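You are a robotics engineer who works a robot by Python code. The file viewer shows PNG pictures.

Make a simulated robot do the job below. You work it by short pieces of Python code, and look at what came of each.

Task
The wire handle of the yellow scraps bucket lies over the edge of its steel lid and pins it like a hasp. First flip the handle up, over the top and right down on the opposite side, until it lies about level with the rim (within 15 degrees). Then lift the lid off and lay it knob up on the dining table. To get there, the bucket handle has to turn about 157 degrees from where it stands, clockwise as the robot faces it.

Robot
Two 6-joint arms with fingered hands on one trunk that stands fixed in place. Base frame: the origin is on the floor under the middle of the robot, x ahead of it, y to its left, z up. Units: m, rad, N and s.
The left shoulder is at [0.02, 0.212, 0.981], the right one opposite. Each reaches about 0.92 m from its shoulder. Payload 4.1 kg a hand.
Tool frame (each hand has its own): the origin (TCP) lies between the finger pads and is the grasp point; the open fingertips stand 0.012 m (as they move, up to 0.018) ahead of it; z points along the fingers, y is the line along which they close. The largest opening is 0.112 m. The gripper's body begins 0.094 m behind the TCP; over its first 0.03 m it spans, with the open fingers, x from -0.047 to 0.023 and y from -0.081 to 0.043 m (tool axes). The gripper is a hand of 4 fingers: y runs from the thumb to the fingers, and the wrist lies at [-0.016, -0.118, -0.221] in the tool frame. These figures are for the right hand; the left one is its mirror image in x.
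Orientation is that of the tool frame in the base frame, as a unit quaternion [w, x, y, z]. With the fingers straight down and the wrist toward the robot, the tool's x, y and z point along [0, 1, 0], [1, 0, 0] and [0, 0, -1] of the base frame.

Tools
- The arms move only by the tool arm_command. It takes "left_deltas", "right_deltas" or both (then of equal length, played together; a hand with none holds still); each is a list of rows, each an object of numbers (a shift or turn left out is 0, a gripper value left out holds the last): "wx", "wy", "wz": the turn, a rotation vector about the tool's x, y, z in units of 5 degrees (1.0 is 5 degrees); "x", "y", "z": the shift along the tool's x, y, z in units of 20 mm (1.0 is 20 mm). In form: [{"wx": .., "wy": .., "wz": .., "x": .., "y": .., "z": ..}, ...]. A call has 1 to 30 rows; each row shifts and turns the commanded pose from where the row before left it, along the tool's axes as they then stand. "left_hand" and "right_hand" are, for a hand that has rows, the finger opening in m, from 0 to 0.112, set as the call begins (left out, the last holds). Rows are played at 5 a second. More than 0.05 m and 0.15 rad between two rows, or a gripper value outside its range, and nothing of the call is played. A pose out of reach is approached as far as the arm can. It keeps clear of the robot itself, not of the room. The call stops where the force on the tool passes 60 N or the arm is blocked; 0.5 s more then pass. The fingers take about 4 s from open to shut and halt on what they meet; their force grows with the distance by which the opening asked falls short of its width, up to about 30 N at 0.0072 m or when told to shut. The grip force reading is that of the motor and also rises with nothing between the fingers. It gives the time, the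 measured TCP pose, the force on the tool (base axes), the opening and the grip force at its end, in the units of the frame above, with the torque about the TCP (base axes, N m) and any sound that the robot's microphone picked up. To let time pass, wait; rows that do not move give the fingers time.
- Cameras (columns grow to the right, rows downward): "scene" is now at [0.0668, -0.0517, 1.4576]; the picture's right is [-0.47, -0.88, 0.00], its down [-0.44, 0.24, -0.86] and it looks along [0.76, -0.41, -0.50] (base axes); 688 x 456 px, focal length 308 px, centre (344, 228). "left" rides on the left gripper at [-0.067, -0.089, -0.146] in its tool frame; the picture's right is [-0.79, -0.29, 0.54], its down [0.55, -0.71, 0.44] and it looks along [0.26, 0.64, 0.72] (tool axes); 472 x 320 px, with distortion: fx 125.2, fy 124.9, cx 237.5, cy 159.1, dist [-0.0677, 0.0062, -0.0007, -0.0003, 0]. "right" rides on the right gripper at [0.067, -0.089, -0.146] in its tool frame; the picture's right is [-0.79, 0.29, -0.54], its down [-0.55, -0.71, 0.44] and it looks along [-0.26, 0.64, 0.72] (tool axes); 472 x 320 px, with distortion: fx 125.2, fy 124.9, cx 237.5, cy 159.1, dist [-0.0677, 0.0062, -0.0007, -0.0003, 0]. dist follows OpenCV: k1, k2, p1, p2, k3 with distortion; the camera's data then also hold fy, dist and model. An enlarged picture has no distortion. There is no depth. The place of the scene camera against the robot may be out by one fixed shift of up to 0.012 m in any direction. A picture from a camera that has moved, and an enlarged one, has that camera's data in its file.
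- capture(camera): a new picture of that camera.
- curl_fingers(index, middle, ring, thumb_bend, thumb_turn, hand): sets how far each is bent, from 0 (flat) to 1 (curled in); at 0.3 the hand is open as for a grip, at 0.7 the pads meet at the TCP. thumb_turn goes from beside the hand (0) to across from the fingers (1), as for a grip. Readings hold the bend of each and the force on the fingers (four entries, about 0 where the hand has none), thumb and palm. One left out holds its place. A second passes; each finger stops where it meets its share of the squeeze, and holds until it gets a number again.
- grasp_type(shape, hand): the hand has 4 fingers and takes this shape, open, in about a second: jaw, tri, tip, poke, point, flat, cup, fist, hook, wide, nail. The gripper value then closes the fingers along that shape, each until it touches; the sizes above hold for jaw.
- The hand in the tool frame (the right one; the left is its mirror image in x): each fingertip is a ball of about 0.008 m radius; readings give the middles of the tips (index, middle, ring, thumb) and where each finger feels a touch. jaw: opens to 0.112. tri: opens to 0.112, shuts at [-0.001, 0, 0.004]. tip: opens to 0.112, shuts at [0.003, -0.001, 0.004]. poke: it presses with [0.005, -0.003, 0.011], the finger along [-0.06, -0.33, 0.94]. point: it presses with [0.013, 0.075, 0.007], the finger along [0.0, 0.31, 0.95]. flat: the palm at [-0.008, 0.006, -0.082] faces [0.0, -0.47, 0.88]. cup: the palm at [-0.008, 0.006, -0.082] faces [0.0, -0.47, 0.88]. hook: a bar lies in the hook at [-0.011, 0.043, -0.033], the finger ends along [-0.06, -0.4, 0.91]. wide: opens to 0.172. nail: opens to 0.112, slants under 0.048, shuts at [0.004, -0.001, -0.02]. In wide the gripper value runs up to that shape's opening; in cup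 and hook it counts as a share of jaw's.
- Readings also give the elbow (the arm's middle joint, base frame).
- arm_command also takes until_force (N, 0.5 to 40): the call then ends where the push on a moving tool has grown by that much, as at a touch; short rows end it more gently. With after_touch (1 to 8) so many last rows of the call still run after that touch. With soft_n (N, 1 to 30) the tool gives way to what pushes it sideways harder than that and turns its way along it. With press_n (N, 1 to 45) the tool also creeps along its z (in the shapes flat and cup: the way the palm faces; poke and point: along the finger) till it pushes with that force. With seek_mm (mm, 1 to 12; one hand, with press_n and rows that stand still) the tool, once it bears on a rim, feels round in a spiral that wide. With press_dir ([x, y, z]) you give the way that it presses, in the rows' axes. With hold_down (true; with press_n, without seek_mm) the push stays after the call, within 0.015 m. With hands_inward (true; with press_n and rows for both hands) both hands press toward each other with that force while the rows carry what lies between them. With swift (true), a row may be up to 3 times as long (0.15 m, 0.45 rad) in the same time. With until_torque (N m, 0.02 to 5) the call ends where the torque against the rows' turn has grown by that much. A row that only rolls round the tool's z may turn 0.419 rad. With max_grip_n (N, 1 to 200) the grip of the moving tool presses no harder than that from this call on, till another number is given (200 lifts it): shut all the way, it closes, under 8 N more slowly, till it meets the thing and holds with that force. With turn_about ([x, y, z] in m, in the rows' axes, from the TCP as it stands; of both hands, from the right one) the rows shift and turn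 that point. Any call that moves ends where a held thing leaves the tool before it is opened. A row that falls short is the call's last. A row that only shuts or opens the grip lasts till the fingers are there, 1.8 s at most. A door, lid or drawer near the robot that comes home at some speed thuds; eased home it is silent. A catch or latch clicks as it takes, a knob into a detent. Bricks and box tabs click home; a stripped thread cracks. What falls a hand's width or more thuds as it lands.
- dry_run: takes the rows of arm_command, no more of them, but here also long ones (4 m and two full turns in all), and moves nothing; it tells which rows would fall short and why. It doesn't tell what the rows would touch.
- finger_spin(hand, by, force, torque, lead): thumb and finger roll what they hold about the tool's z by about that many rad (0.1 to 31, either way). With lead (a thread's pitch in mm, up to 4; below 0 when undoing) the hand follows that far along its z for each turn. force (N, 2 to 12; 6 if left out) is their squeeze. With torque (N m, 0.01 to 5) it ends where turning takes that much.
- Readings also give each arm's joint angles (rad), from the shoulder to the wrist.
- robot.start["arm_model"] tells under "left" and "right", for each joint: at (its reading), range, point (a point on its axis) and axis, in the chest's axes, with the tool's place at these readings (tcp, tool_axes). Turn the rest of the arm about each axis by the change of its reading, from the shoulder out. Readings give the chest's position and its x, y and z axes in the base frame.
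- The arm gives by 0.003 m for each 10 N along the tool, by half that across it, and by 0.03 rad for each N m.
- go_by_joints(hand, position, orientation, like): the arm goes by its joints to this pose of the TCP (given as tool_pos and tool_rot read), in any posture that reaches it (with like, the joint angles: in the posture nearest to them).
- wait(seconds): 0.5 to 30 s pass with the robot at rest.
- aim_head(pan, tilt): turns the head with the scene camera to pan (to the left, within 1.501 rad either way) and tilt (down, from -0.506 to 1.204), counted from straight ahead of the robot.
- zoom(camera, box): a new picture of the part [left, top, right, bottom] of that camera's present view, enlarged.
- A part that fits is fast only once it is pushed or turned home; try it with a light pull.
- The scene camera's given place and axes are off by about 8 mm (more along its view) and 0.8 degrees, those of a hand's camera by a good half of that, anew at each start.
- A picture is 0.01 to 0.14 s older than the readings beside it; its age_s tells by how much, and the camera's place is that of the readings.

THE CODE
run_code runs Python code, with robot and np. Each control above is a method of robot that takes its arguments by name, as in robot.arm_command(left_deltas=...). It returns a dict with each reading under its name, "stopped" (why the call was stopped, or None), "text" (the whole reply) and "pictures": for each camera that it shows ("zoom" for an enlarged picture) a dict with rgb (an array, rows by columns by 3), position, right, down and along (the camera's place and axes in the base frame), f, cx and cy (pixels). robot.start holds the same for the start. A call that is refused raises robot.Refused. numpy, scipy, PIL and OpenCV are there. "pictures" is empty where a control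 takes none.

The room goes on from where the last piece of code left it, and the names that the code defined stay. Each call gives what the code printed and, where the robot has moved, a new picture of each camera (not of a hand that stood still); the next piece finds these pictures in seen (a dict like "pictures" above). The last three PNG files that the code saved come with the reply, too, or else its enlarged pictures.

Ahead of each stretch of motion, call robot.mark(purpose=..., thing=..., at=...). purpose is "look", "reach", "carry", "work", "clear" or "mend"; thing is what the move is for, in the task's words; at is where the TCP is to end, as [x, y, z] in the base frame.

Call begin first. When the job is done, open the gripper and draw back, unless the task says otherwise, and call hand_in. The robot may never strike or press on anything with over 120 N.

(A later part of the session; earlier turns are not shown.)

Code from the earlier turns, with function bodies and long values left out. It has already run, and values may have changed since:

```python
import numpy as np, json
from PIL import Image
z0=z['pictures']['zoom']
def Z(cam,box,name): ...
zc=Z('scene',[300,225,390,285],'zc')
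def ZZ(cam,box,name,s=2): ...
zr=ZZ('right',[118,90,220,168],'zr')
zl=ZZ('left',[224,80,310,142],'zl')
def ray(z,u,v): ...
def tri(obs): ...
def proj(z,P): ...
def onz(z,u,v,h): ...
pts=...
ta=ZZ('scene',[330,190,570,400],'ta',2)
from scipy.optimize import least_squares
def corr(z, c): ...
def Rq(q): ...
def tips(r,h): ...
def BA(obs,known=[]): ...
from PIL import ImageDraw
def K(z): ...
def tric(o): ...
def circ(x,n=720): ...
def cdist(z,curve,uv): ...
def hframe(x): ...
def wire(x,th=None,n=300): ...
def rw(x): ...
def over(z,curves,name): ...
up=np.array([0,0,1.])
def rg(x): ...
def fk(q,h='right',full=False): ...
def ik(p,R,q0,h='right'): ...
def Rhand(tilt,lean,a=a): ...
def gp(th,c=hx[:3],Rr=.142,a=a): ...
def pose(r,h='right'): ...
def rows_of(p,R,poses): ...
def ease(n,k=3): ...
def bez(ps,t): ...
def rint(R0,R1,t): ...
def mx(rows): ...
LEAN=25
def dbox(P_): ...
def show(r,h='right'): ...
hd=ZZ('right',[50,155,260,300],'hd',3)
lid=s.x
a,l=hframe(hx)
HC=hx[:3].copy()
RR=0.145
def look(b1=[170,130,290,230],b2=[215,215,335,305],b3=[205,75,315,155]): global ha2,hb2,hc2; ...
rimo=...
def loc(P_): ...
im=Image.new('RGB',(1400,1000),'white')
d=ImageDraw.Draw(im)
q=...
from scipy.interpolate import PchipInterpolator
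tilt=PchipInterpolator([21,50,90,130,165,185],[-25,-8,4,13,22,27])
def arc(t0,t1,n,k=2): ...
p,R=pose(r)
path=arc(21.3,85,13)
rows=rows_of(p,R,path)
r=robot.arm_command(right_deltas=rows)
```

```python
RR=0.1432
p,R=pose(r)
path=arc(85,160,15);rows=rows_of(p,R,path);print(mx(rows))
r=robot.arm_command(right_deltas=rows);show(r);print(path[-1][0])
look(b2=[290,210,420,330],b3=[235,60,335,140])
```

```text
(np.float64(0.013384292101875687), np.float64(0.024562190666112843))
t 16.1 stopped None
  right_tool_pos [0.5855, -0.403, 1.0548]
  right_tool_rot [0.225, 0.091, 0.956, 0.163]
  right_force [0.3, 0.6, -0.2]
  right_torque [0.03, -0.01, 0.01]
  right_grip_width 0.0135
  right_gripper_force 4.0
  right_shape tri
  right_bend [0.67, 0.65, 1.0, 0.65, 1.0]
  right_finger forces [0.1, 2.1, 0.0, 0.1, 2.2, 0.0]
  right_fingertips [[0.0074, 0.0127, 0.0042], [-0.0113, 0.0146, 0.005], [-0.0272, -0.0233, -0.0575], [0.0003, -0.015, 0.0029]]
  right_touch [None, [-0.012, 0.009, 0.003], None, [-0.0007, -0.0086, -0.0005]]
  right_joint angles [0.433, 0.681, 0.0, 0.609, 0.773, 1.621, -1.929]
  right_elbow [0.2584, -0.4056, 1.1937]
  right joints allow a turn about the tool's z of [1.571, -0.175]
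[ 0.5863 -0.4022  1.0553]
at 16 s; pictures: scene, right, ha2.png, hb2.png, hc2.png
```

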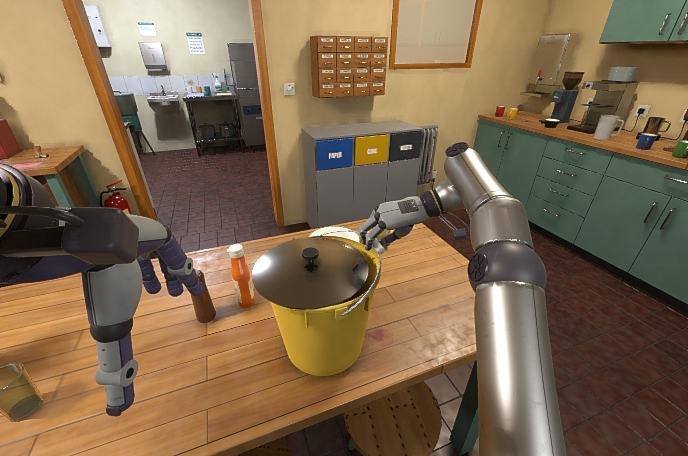

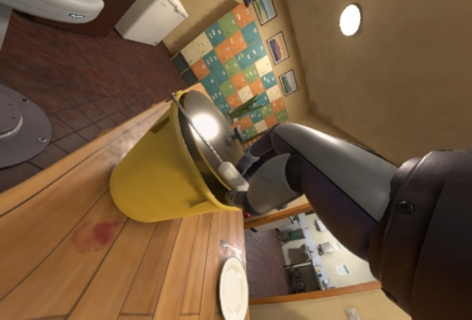

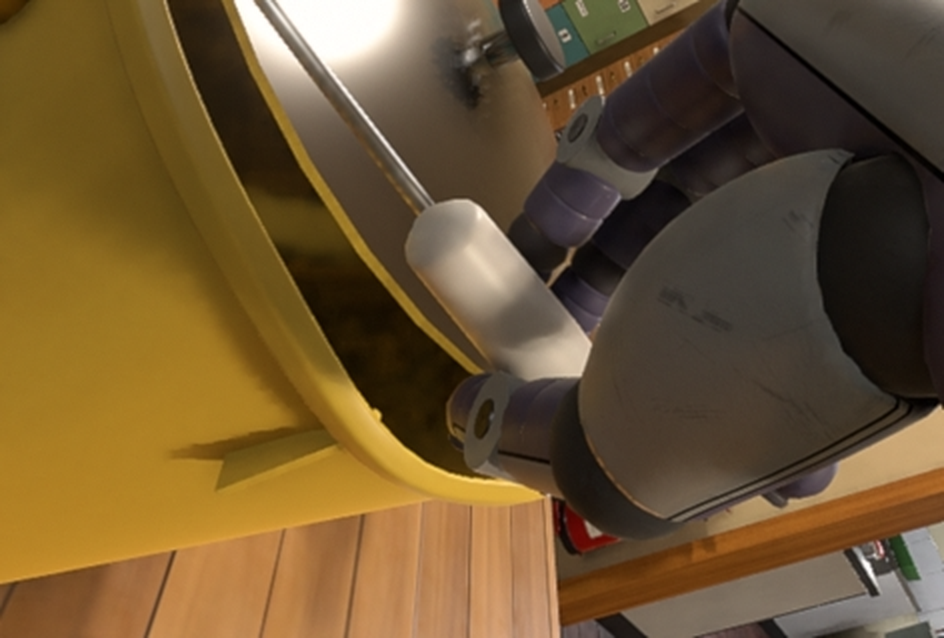

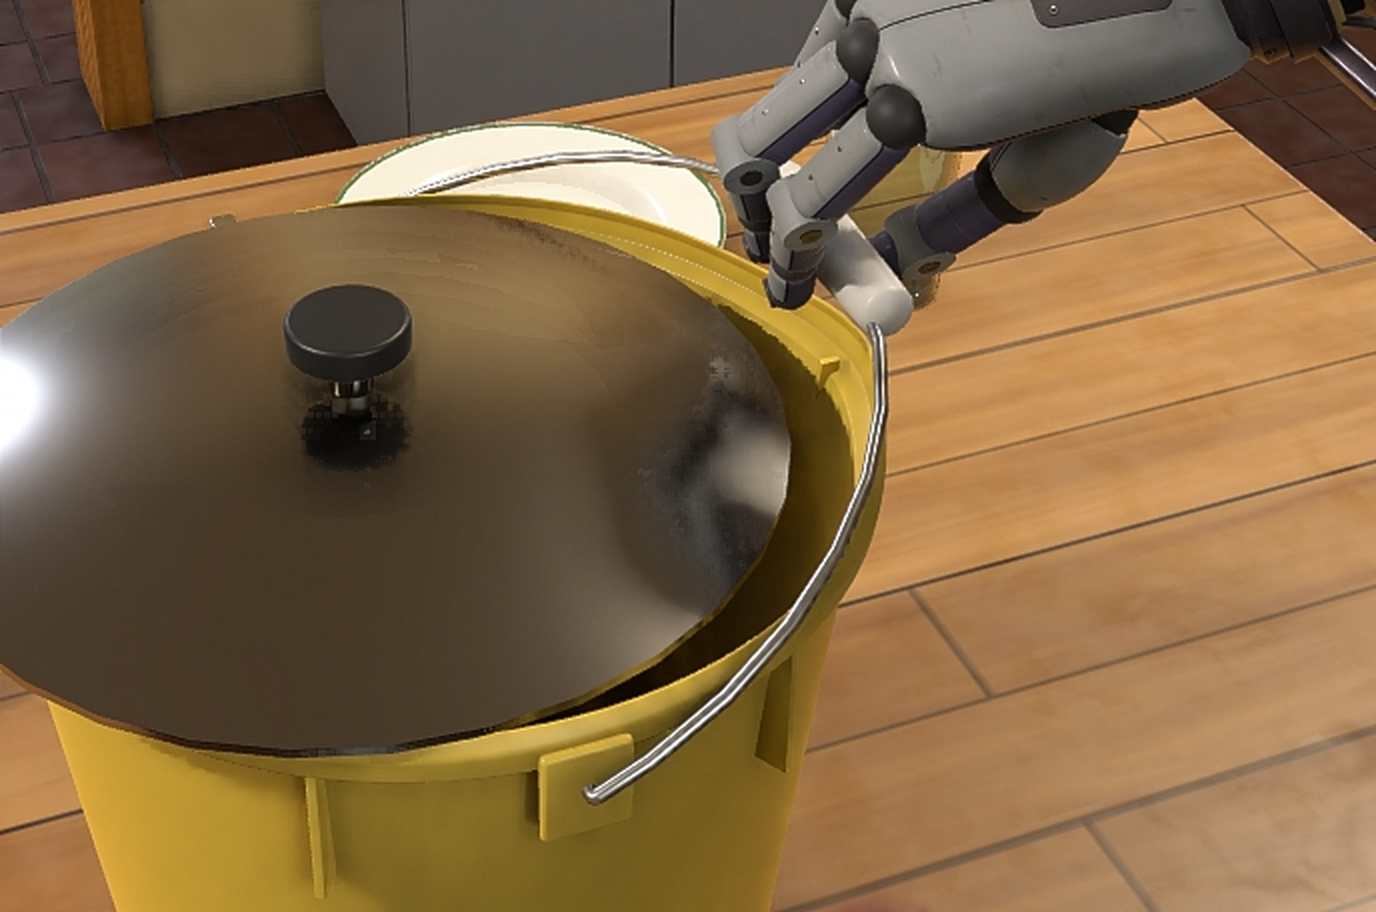

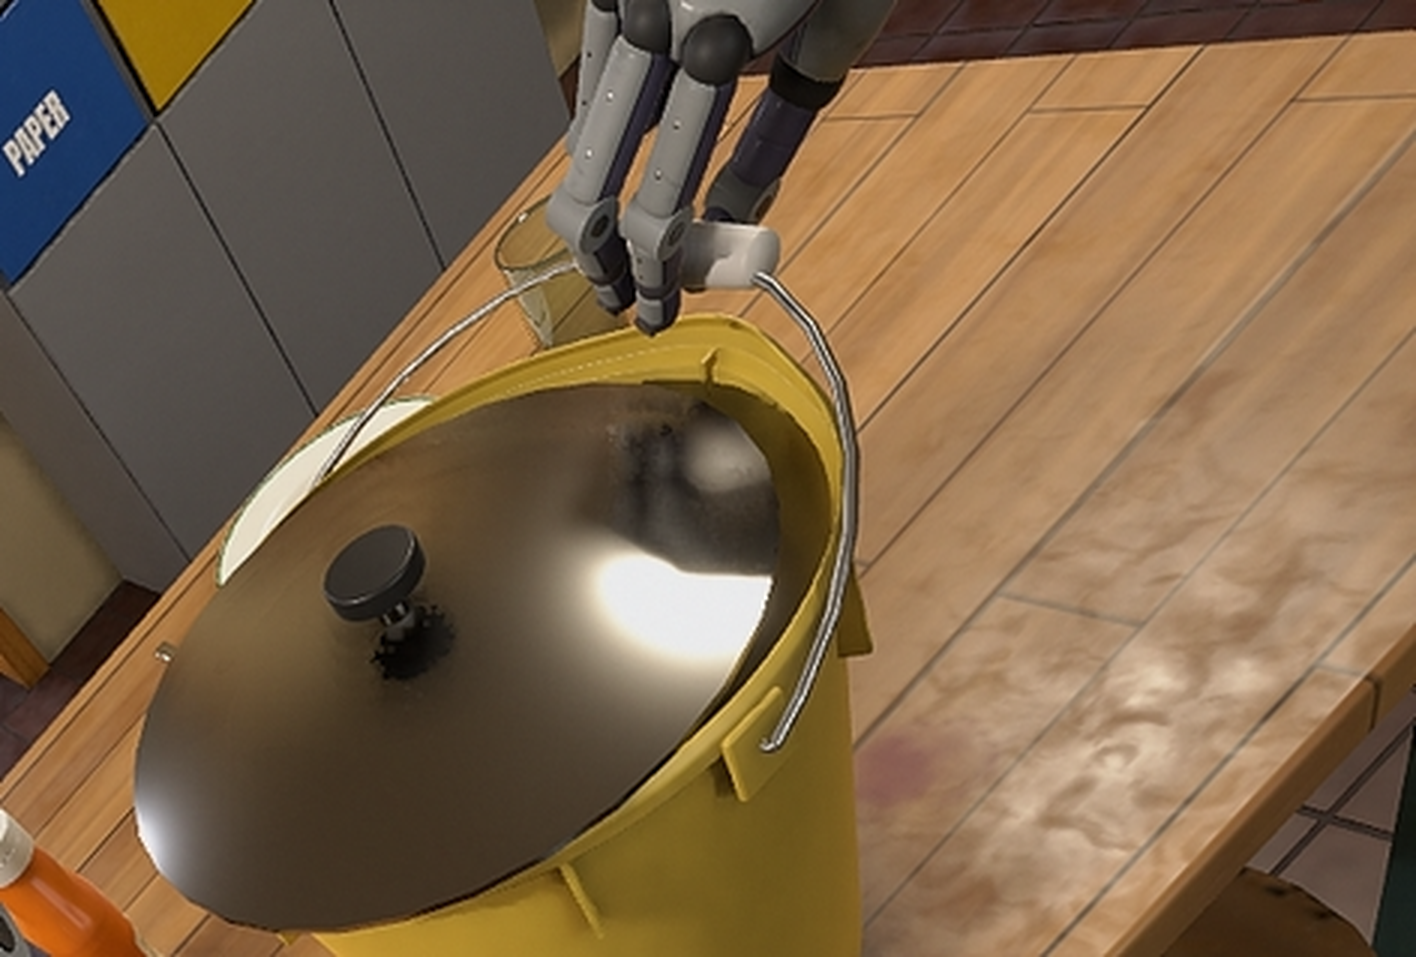

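```python
for k,o in {'pivot':[(hb2,592,796),(hc2,770,747)],'knob':[(hb2,348,318),(hc2,372,566)],'rib':[(hb2,829,363),(hc2,711,357)],'ribL_bottom':[(hb2,320,896),(hc2,599,933)],'ribR_bottom':[(hb2,785,770),(hc2,872,653)]}.items():
    x,e=tric(o);print(k,x,x-tric(pts[k][::2])[0],e)
x,e=tric([(hb2,873,326),(hc2,757,277),(ha2,426,208)]);print(x,e,loc(x),np.degrees(np.arctan2(loc(x)[2],loc(x)[1])))
print(loc(tips(r,'right')))
bz=ZZ('scene',[230,215,400,385],'bz',1)
Image.fromarray(np.clip(128+2*(bz['rgb'].astype(int)-z0['rgb']),0,255).astype('uint8')).save('diff.png')
```

```text
pivot [ 0.4584 -0.2538  1.0059] [-0.0013 -0.0009  0.0012] [0.0002, 0.0002]
knob [ 0.6023 -0.2474  1.0718] [ 0.0007 -0.0045 -0.0009] [0.0008, 0.0008]
rib [ 0.5789 -0.4038  1.0197] [-0.005  -0.003   0.0016] [0.0001, 0.0001]
ribL_bottom [ 0.4953 -0.1894  0.9661] [ 0.0019 -0.003   0.0001] [0.0008, 0.0008]
ribR_bottom [ 0.4723 -0.3238  0.9697] [-0.0041 -0.0001  0.0032] [0.0002, 0.0002]
[ 0.543  -0.395   1.0585] [0.0007, 0.0014, 0.002] [-0.0439 -0.1324  0.0522] 158.4781288522406
[[-0.0057 -0.1212  0.0465]
 [ 0.0115 -0.1218  0.054 ]
 [-0.0004 -0.1797  0.0998]
 [ 0.0004 -0.1485  0.0406]]
at 16 s; pictures: bz.png, diff.png
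```

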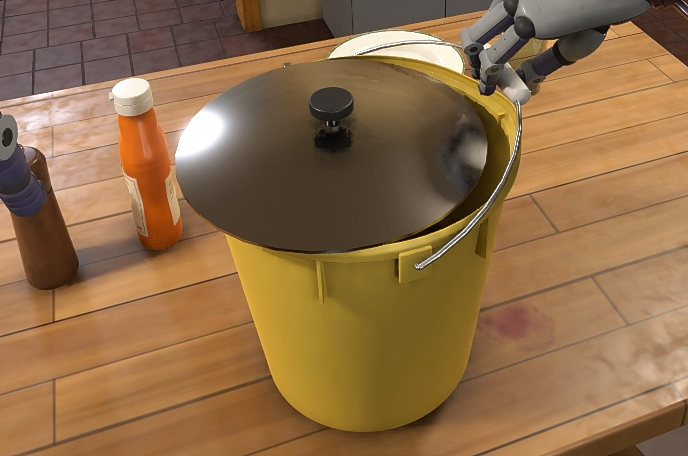

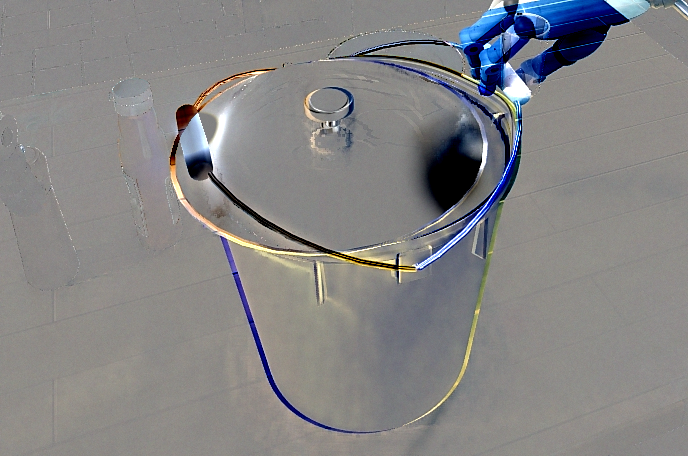

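```python
p,R=pose(r)
ths=[162,163.6,165,166,166.8,167.5,168.1,168.7,169.3,169.9,170.5,171.1]
path=[(gp(t,HC,0.1445,a),Rhand(np.interp(t,[160,167,172],[20.6,15,14]),LEAN,a)) for t in ths]
rows=rows_of(p,R,path);print(mx(rows))
r=robot.arm_command(right_deltas=rows,until_force=2);show(r);print(path[-1][0],loc(pose(r)[0]));print(loc(tips(r,'right')))
look(b2=[310,220,420,330],b3=[245,65,325,135])
```

```text
(np.float64(0.004384262192539574), np.float64(0.0300555193232327))
t 19.0 stopped None
  right_tool_pos [0.5861, -0.4099, 1.0288]
  right_tool_rot [0.219, 0.085, 0.966, 0.111]
  right_force [-0.4, 1.4, -0.8]
  right_torque [0.0, -0.01, 0.0]
  right_grip_width 0.007
  right_gripper_force 4.7
  right_shape tri
  right_bend [0.69, 0.68, 1.0, 0.67, 1.0]
  right_finger forces [1.2, 1.8, 0.1, 0.0, 1.9, 0.1]
  right_fingertips [[0.0075, 0.0088, 0.0039], [-0.0103, 0.0098, 0.0049], [-0.0272, -0.0233, -0.0575], [0.0011, -0.0117, 0.0022]]
  right_touch [[0.007, 0.0098, -0.0139], [-0.0128, 0.0078, -0.0022], None, [-0.0013, -0.0073, -0.0096]]
  right_joint angles [0.408, 0.67, 0.0, 0.684, 0.661, 1.546, -1.974]
  right_elbow [0.2548, -0.4012, 1.1961]
  right joints allow a turn about the tool's z of [1.571, -0.175]
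[ 0.5854 -0.4103  1.0286] [ 0.0007 -0.1423  0.0225]
[[-0.0045 -0.132   0.0183]
 [ 0.0121 -0.1328  0.0248]
 [ 0.0012 -0.1808  0.0782]
 [ 0.0006 -0.153   0.0172]]
at 19 s; pictures: scene, right, ha2.png, hb2.png, hc2.png
```

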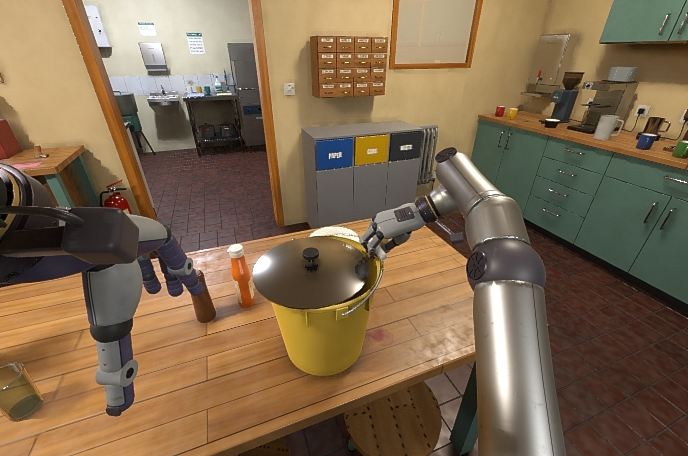

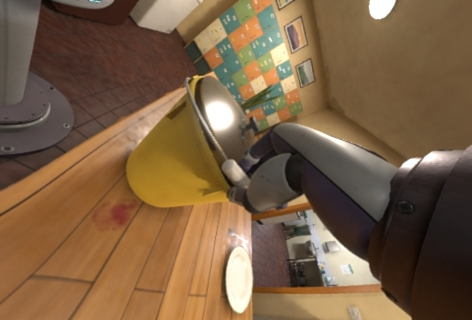

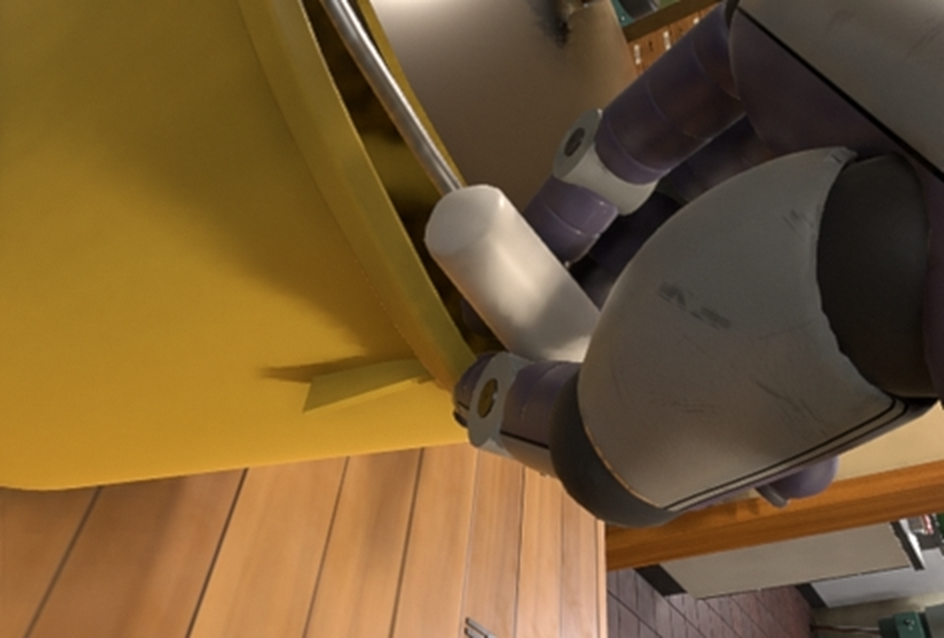

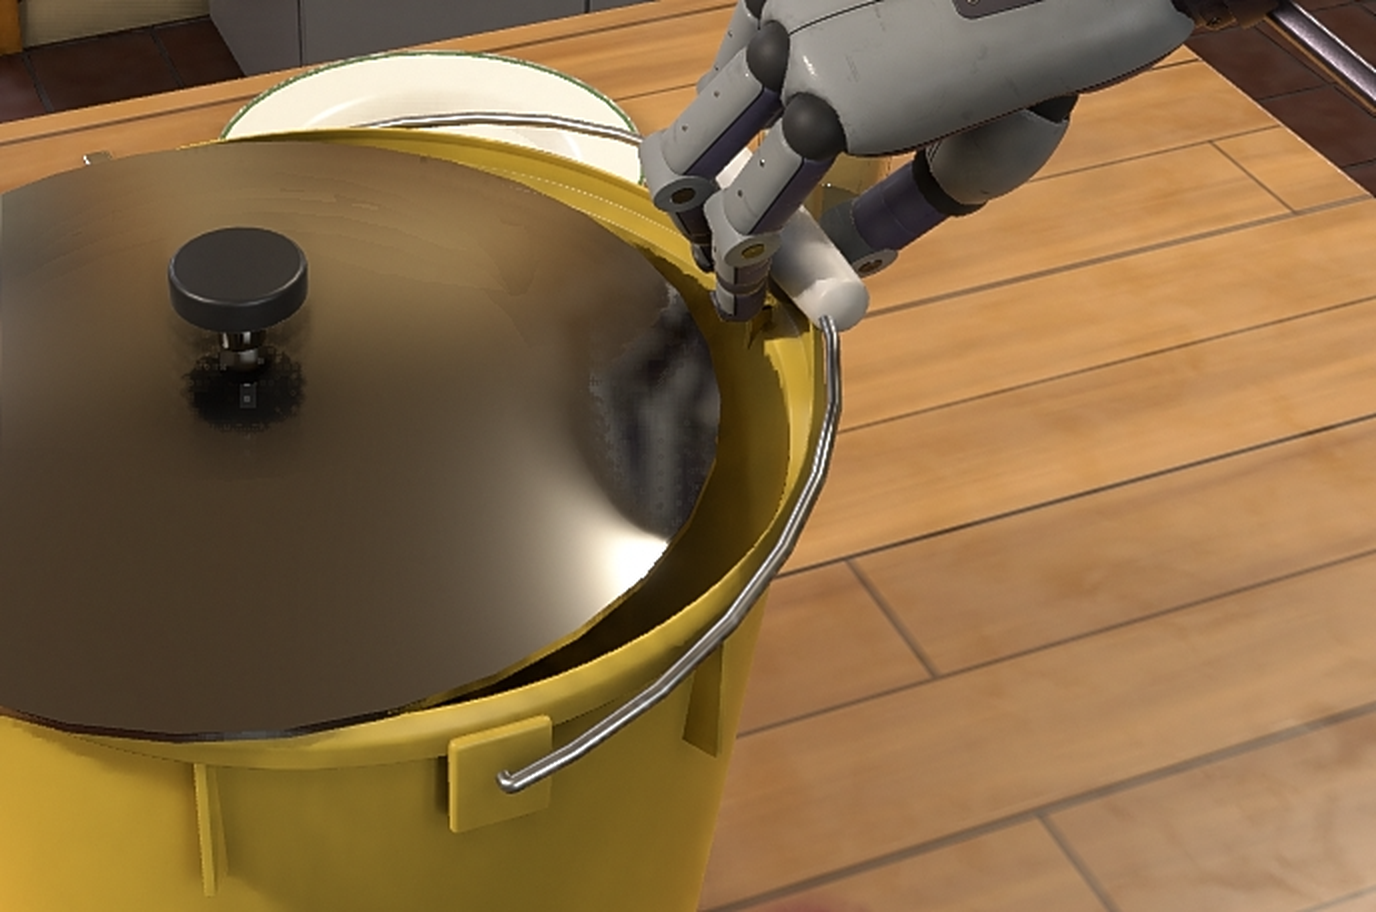

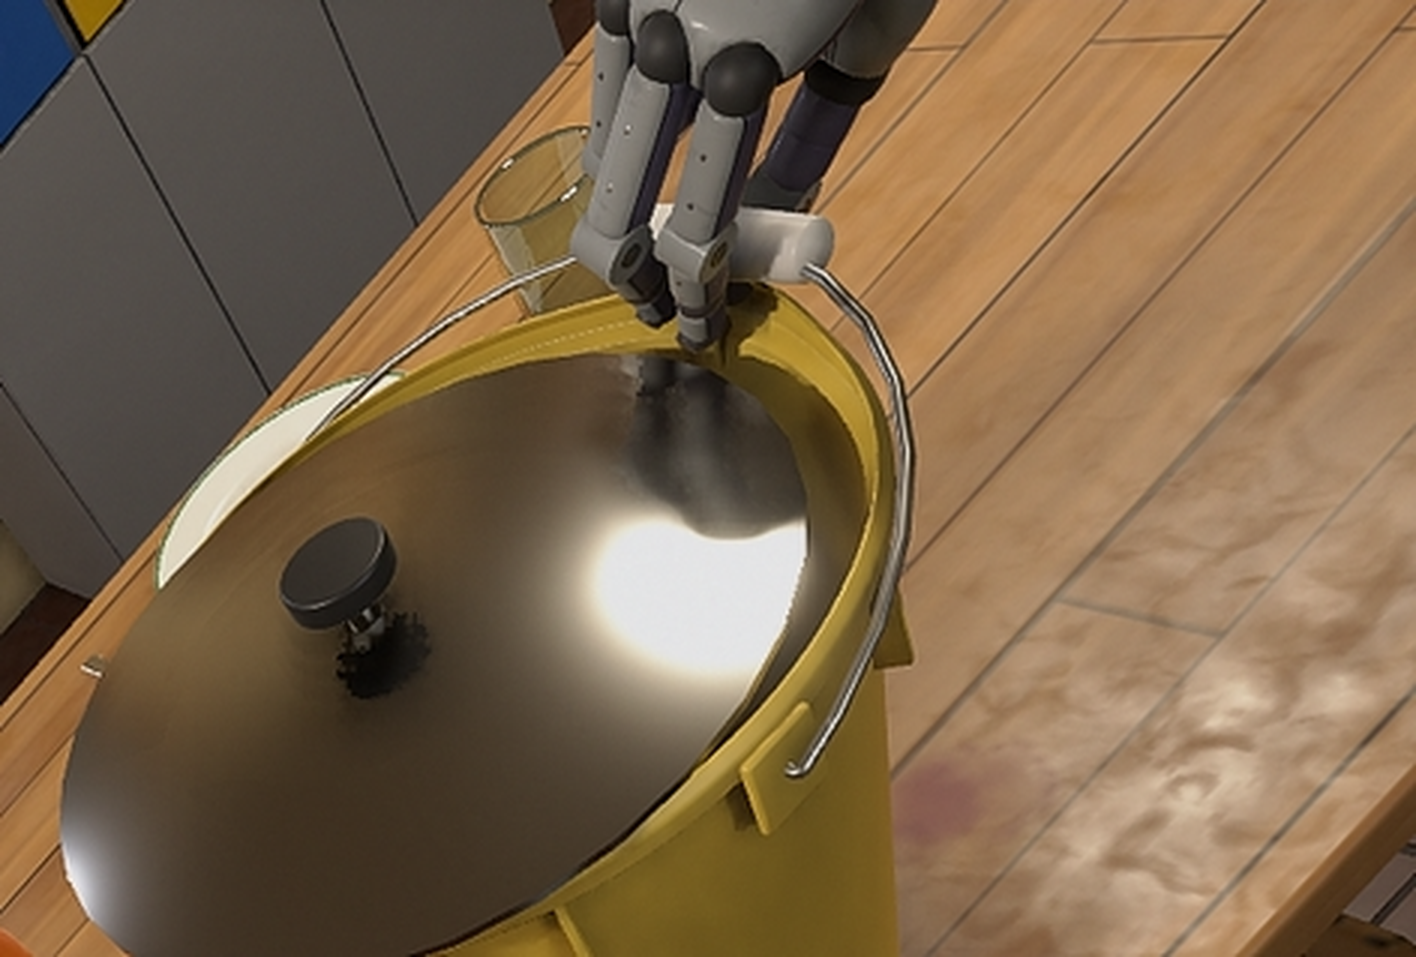

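```python
cur={}
for k,o in {'pivot':[(hb2,507,783),(hc2,797,772)],'knob':[(hb2,237,265),(hc2,334,563)],'ribR_bottom':[(hb2,719,756),(hc2,913,663)]}.items():
    x,e=tric(o);cur[k]=x;print(k,x,x-tric(pts[k][::2])[0],e)
x,e=tric([(hb2,826,319),(hc2,808,268),(ha2,453,190)]);print(x,e,loc(x),np.degrees(np.arcsin(loc(x)[2]/.139)))
lp2=[(hb2,[(716,455),(720,398),(700,330),(660,275),(590,220),(500,175),(400,150),(690,517),(645,578),(575,636),(480,685),(370,718),(200,738),(60,728)]),
(hc2,[(62,850),(100,690),(215,535),(330,440),(480,375),(620,352),(770,425),(805,495),(808,560),(780,640),(700,755),(600,850),(450,940),(120,940)])]
s=least_squares(lambda x:np.concatenate([cdist(z,circ(np.r_[x[:3],lid[3],x[3:]]),uv) for z,uv in lp2]),np.r_[lid[:3],lid[4:]],x_scale=.01);print(s.x[:3],np.degrees(s.x[3:]),np.std(s.fun),loc(s.x[:3]))
print([np.linalg.norm((t-s.x[:3])[:2])-lid[3] for t in tips(r,'right')])
```

```text
pivot [ 0.4582 -0.2554  1.006 ] [-0.0015 -0.0025  0.0013] [0.0001, 0.0001]
knob [ 0.6012 -0.2477  1.0728] [-0.0004 -0.0048  0.0002] [0.0001, 0.0001]
ribR_bottom [ 0.4745 -0.3277  0.9667] [-0.0019 -0.004   0.0002] [0.0, 0.0]
[ 0.5418 -0.4016  1.0416] [0.0004, 0.0007, 0.0009] [-0.0443 -0.1392  0.0353] 14.728545819473561
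[ 0.6085 -0.2515  1.024 ] [-0.158  -0.2464] 2.7525057516729277 [0.0047 0.0177 0.0177]
[np.float64(0.01635185930480501), np.float64(0.016996869725851932), np.float64(0.0648707318370271), np.float64(0.03704475112575137)]
at 19 s; pictures: none, as the robot has not moved
```

```python
p,R=pose(r)
path=[(p+up*dz-l*dy,R) for dz,dy in [(0,0),(0,.0005),(.002,.0015),(.006,.002),(.012,.002)]]
rows=rows_of(p,R,path)
robot.mark(purpose='clear',thing='wire handle of the yellow scraps bucket',at=[float(v) for v in path[-1][0]])
r=robot.arm_command(right_deltas=rows,right_hand=0.032);show(r);print(loc(tips(r,'right')));print([x for x in r['text'].split('\n') if 'sound' in x.lower() or 'heard' in x.lower()])
look(b2=[310,220,420,330],b3=[245,65,325,135])
```

```text
t 21.4 stopped None
  right_tool_pos [0.5852, -0.4127, 1.0407]
  right_tool_rot [0.219, 0.086, 0.966, 0.11]
  right_force [0.1, 0.3, 0.0]
  right_torque [0.04, -0.02, 0.0]
  right_grip_width 0.0337
  right_gripper_force 0.0
  right_shape tri
  right_bend [0.59, 0.58, 0.94, 0.58, 1.0]
  right_finger forces [0.1, 0.0, 0.1, 0.1, 0.1, 0.1]
  right_fingertips [[0.008, 0.0235, 0.0034], [-0.0111, 0.0242, 0.0048], [-0.027, -0.0215, -0.0459], [0.0002, -0.0247, 0.0031]]
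  right_joint angles [0.407, 0.672, 0.0, 0.634, 0.66, 1.581, -1.944]
  right_elbow [0.2615, -0.4018, 1.1993]
  right joints allow a turn about the tool's z of [1.396, -0.175]
[[-0.0056 -0.1207  0.0341]
 [ 0.0124 -0.1219  0.0407]
 [ 0.0053 -0.1792  0.0803]
 [ 0.0011 -0.1683  0.0254]]
[]
at 21 s; pictures: scene, right, ha2.png, hb2.png, hc2.png
```

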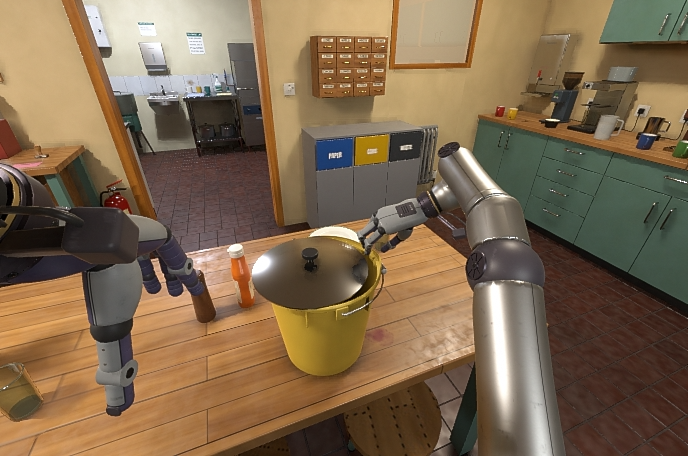

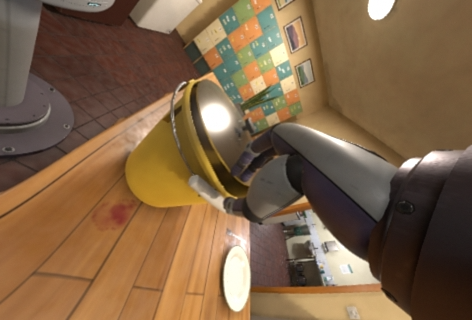

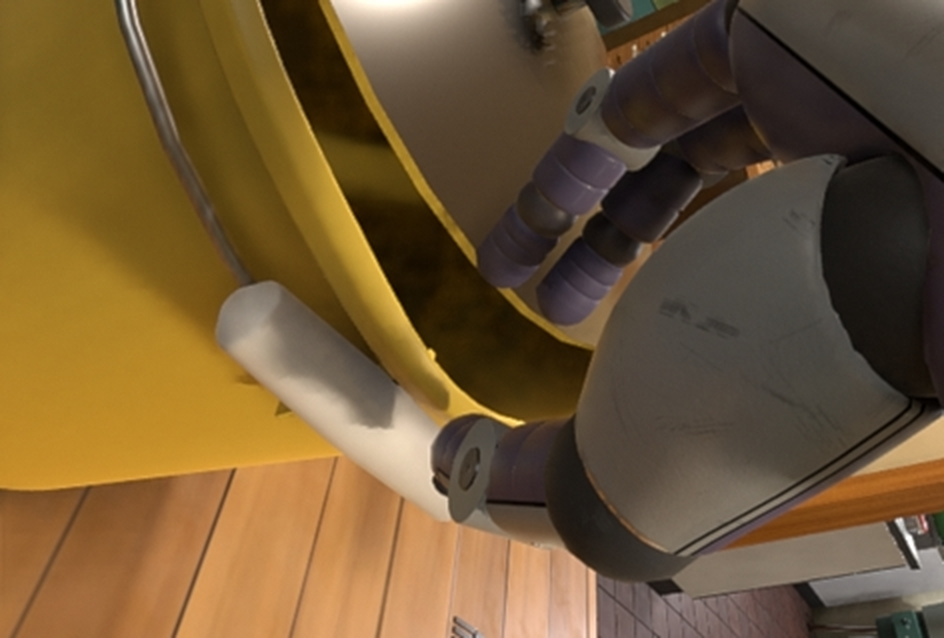

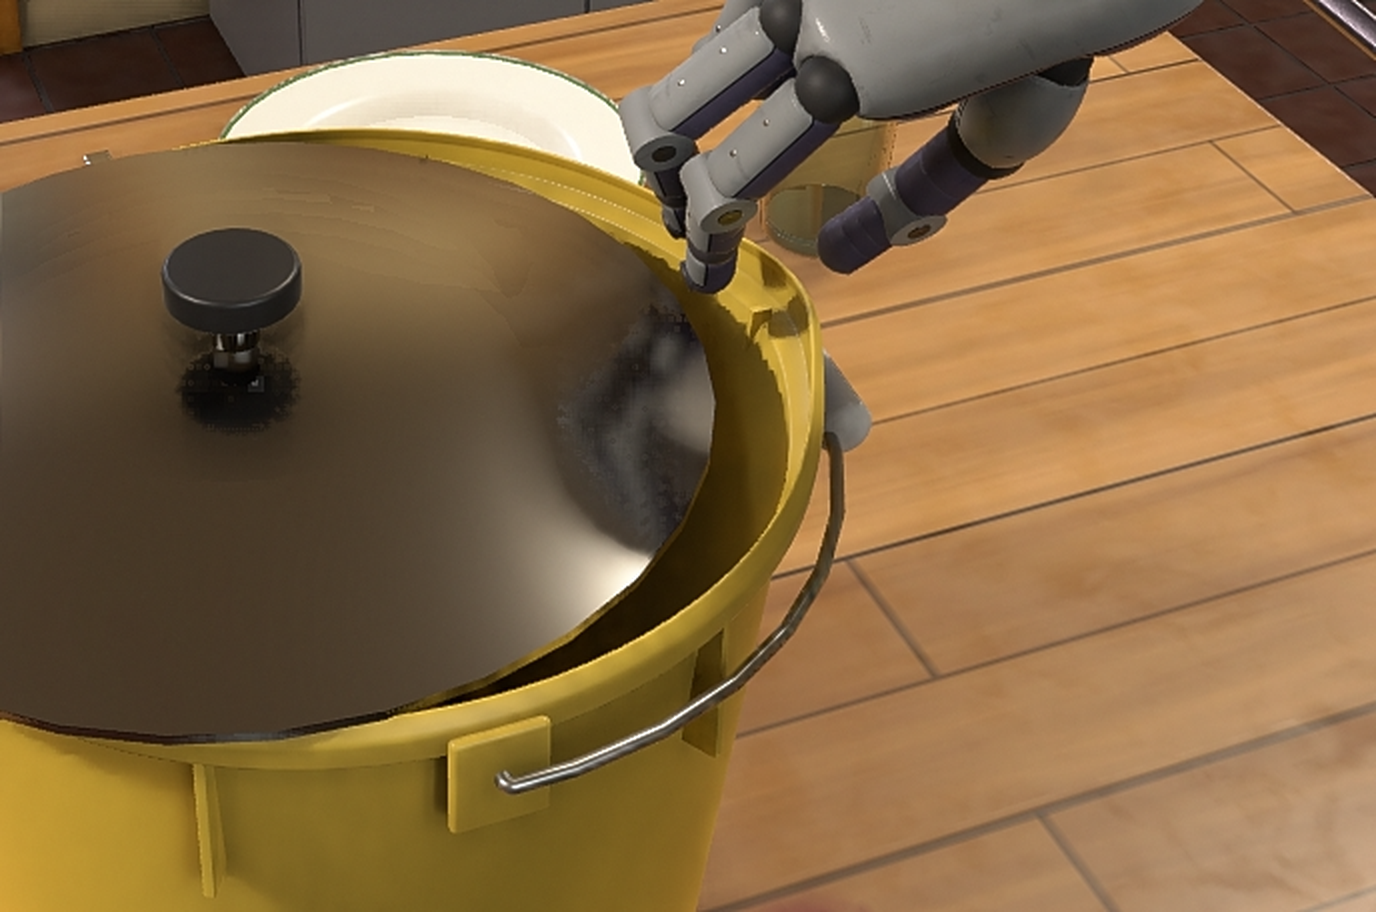

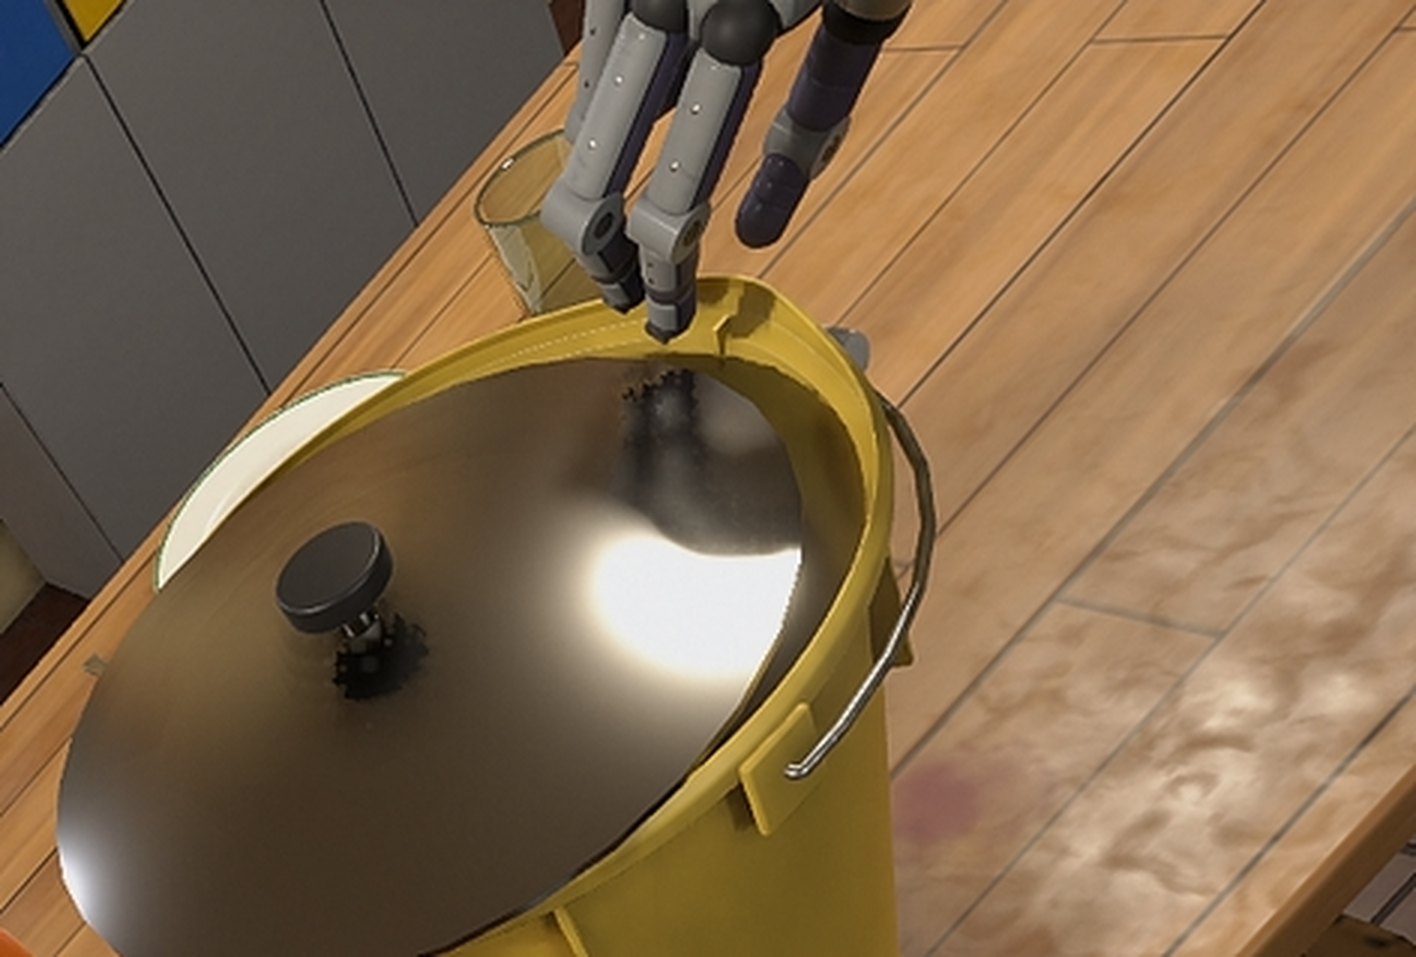

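```python
x,e=tric([(hb2,833,438),(ha2,247,284)]);print(x,e,'angle above level',np.degrees(np.arcsin(loc(x)[2]/.139)))
KN,e=tric([(hb2,231,266),(hc2,329,568)]);print('knob top',KN,e)
k=K(hb2);dep=(KN-k['position'])@k['along'];print('dia',(302-163)/k['f']*dep)
v=(KN-k['position']);v[2]=0;v/=np.linalg.norm(v)
for dz in (0,.004,.008,.010,.012,.014): print(dz,proj(k,KN-v*.0185-up*dz))
for dz in (.015,.02,.025,.03): print('stem',dz,proj(k,KN-v*.006-up*dz))
kz=ZZ('right',[215,95,280,150],'kz',3);kz['cam']='right'
over(kz,[(circ(np.r_[KN,.0185,0,0]),'red'),(circ(np.r_[KN-up*.011,.0185,0,0]),'lime'),(circ(np.r_[KN-up*.025,.006,0,0]),'cyan'),(circ(np.r_[KN-up*.046,.1337,0,0]),'cyan')],'kz2')
```

```text
[ 0.5406 -0.4065  0.9982] [0.0001, 0.0001] angle above level -3.336372888003869
knob top [ 0.6038 -0.2471  1.0711] [0.0001, 0.0001]
dia 0.03775919978996227
0 [233.5032 305.7734]
0.004 [234.2748 318.0776]
0.008 [235.0419 330.3095]
0.01 [235.4237 336.3985]
0.012 [235.8044 342.4698]
0.014 [236.1841 348.5233]
stem 0.015 [234.67   324.3794]
stem 0.02 [235.6044 339.2806]
stem 0.025 [236.5322 354.0755]
stem 0.03 [237.4534 368.7652]
at 21 s; pictures: kz.png, kz2.png
```

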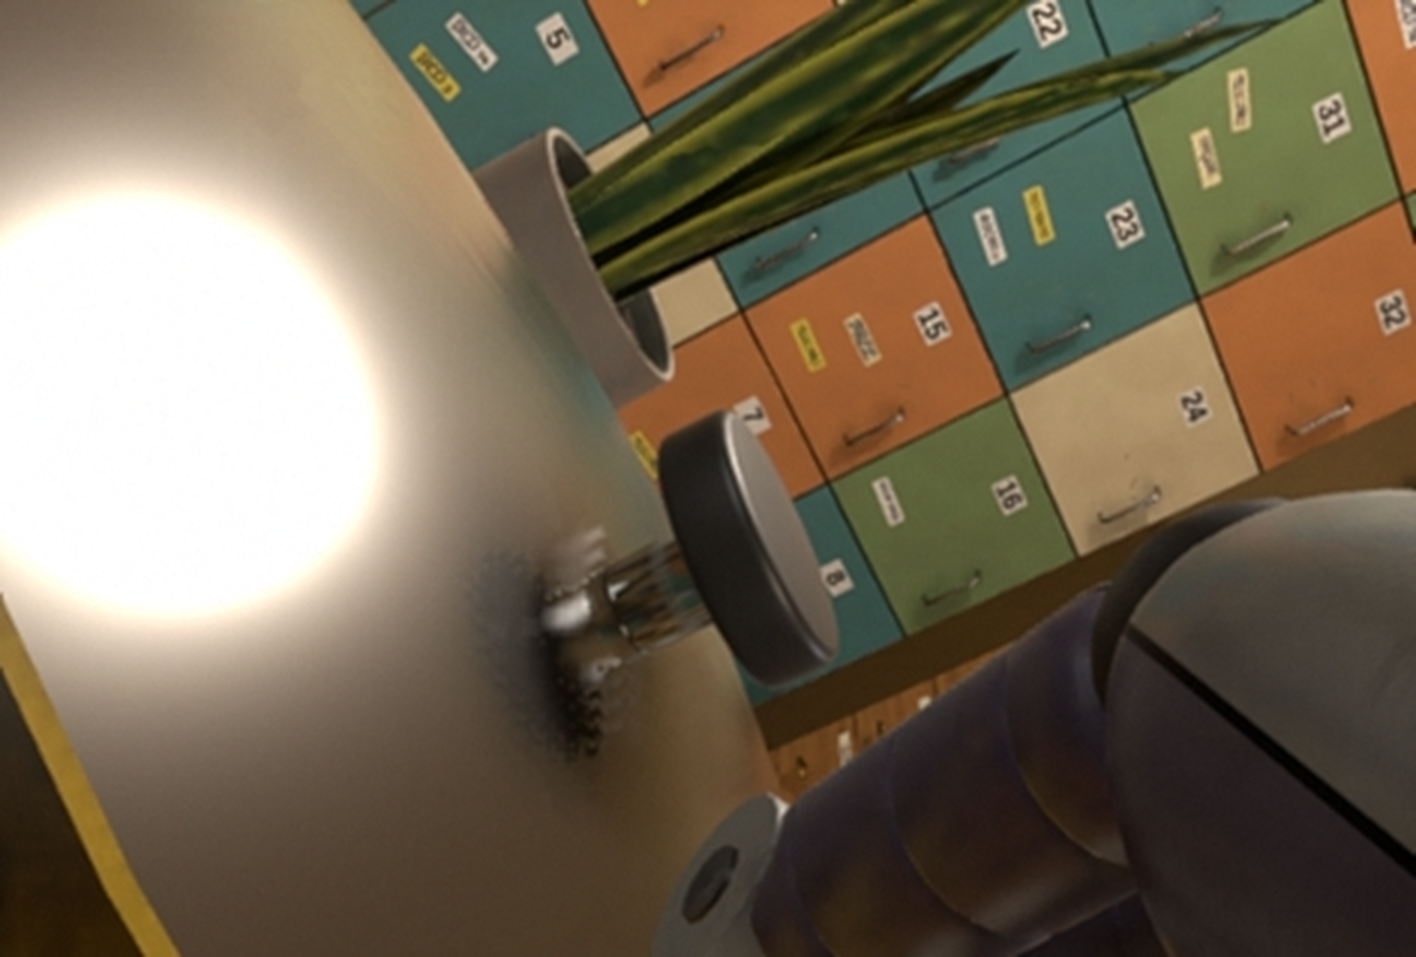

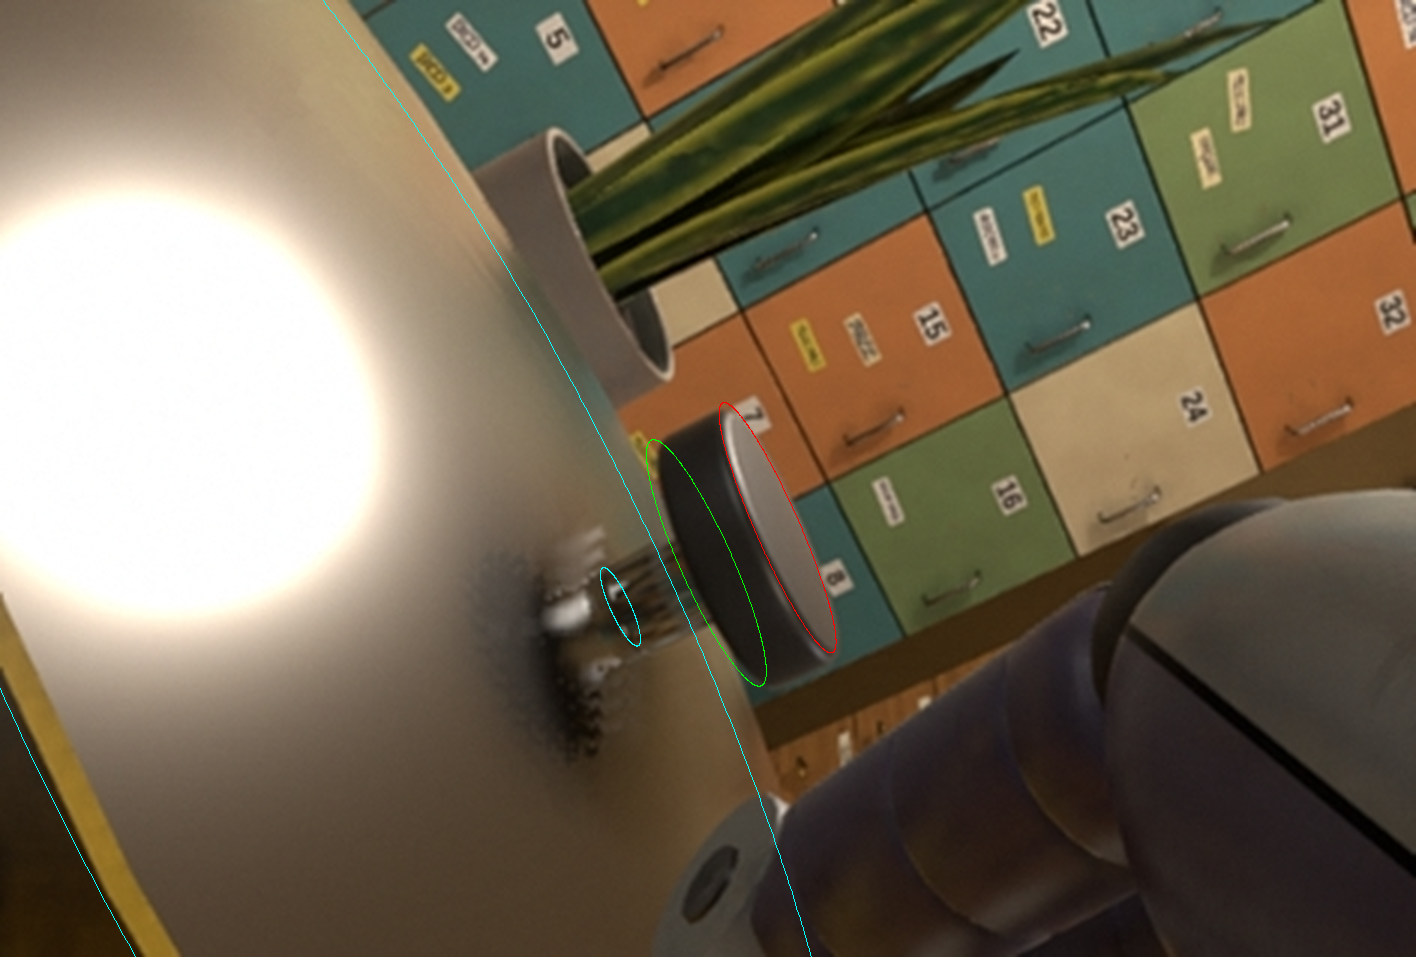

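```python
def Rdown(yaw):
    y=np.array([np.cos(np.radians(yaw)),np.sin(np.radians(yaw)),0]);z=-up;return np.stack([np.cross(y,z),y,z],1)
KN=np.array([.6043,-.2471,1.0712])
Rk=Rdown(35);GK=KN-up*.0072+Rk[:,0]*.001
p,R=pose(r)
E=ease(16,3)
path=[(bez([p,p+up*.09,GK+up*.09-l*.02,GK+up*.065,GK],t),rint(R,Rk,np.sin(min(1,t/.88)*np.pi/2)**1.5)) for t in E]
rows=rows_of(p,R,path);print(mx(rows))
ft=np.array([[.0095,.039,.0035],[-.0107,.039,.0045],[0,-.039,.003]])
q=np.array(r['right_joint angles'])
for pp,R_ in path:
    q,e=ik(pp,R_,q);T=pp+ft@R_.T
    print(pp,q.round(2),round(e,4),'r',np.linalg.norm((T-KN)[:,:2],axis=1).round(3),'z',T[:,2].round(3))
print(robot.dry_run(right_deltas=rows)['text'])
PL=np.array([.57,-.64,.7595+(GK[2]-1.0245)])
for pp,yw in ((GK+up*.06,35),(np.r_[PL[:2],1.1],0),(PL,-5)):
    q,e=ik(pp,Rdown(yw),q);print(pp,q.round(2),round(e,4),fk(q,full=True)[2][3])
print('glass',onz(K(ta),387,247,.765))
over(ta,[(circ(np.r_[PL[:2],.7595,.134,0,0]),'red')],'pl')
```

```text
(np.float64(0.022570900969175342), np.float64(0.10851771361537883))
[ 0.5853 -0.4122  1.049 ] [ 0.4   0.67  0.    0.6   0.66  1.6  -1.91] 0.0 r [0.127 0.129 0.203] z [1.052 1.059 1.037]
[ 0.5857 -0.4086  1.0644] [ 0.38  0.66  0.    0.57  0.64  1.6  -1.85] 0.0 r [0.123 0.126 0.2  ] z [1.067 1.074 1.052]
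[ 0.5869 -0.3978  1.0842] [ 0.33  0.63  0.    0.58  0.6   1.57 -1.73] 0.0 r [0.112 0.117 0.189] z [1.087 1.093 1.072]
[ 0.5886 -0.3823  1.1002] [ 0.27  0.6   0.    0.62  0.53  1.52 -1.61] 0.0 r [0.096 0.103 0.173] z [1.103 1.108 1.089]
[ 0.5906 -0.3639  1.1125] [ 0.21  0.56  0.    0.67  0.46  1.45 -1.46] 0.0 r [0.078 0.087 0.154] z [1.115 1.119 1.102]
[ 0.5928 -0.3441  1.1214] [ 0.14  0.53  0.    0.72  0.38  1.38 -1.31] 0.0 r [0.059 0.071 0.133] z [1.123 1.126 1.111]
[ 0.595  -0.3244  1.1269] [ 0.07  0.52  0.    0.77  0.29  1.32 -1.15] 0.0 r [0.041 0.057 0.113] z [1.128 1.13  1.118]
[ 0.5971 -0.3057  1.1292] [ 0.01  0.51  0.    0.81  0.2   1.28 -1.  ] 0.0 r [0.026 0.045 0.094] z [1.129 1.13  1.122]
[ 0.5989 -0.289   1.1284] [-0.05  0.51  0.    0.84  0.13  1.24 -0.86] 0.0 r [0.018 0.038 0.076] z [1.127 1.128 1.122]
[ 0.6005 -0.2748  1.1246] [-0.09  0.51  0.    0.87  0.07  1.22 -0.74] 0.0 r [0.02  0.035 0.063] z [1.123 1.123 1.12 ]
[ 0.6018 -0.2634  1.1179] [-0.11  0.52  0.    0.91  0.02  1.19 -0.65] 0.0 r [0.027 0.035 0.052] z [1.115 1.115 1.114]
[ 0.6027 -0.2552  1.1083] [-0.13  0.52  0.    0.96 -0.    1.15 -0.6 ] 0.0 r [0.033 0.037 0.045] z [1.105 1.104 1.105]
[ 0.6033 -0.2498  1.0961] [-0.13  0.51  0.    1.01 -0.02  1.1  -0.57] 0.0 r [0.037 0.039 0.041] z [1.093 1.092 1.093]
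[ 0.6036 -0.247   1.0813] [-0.13  0.51  0.    1.08 -0.01  1.04 -0.57] 0.0 r [0.04 0.04 0.04] z [1.078 1.077 1.078]
[ 0.6037 -0.2464  1.0701] [-0.12  0.5   0.    1.12 -0.01  1.   -0.58] 0.0 r [0.04  0.04  0.039] z [1.067 1.066 1.067]
[ 0.6037 -0.2463  1.064 ] [-0.12  0.5   0.    1.14 -0.01  0.98 -0.58] 0.0 r [0.04  0.04  0.039] z [1.06  1.06  1.061]
every row is in reach
right fingertips at the last pose, as now bent (base frame): [[0.619, -0.225, 1.059], [0.63, -0.24, 1.06], [0.602, -0.279, 1.11], [0.583, -0.259, 1.06]]
[ 0.6037 -0.2463  1.124 ] [-0.16  0.54  0.    0.88 -0.03  1.21 -0.54] 0.0 [ 0.2383 -0.2819  1.2758]
[ 0.57 -0.64  1.1 ] [ 0.48  0.73  0.    0.22  0.02  1.39 -0.59] 0.0369 [ 0.2646 -0.4174  1.1739]
[ 0.57  -0.64   0.799] [ 0.64  0.84  0.    0.94  0.17  0.62 -0.76] 0.0 [ 0.2622 -0.4554  1.127 ]
glass [ 0.9255 -0.6755  0.765 ]
at 21 s; pictures: scene, pl.png
```

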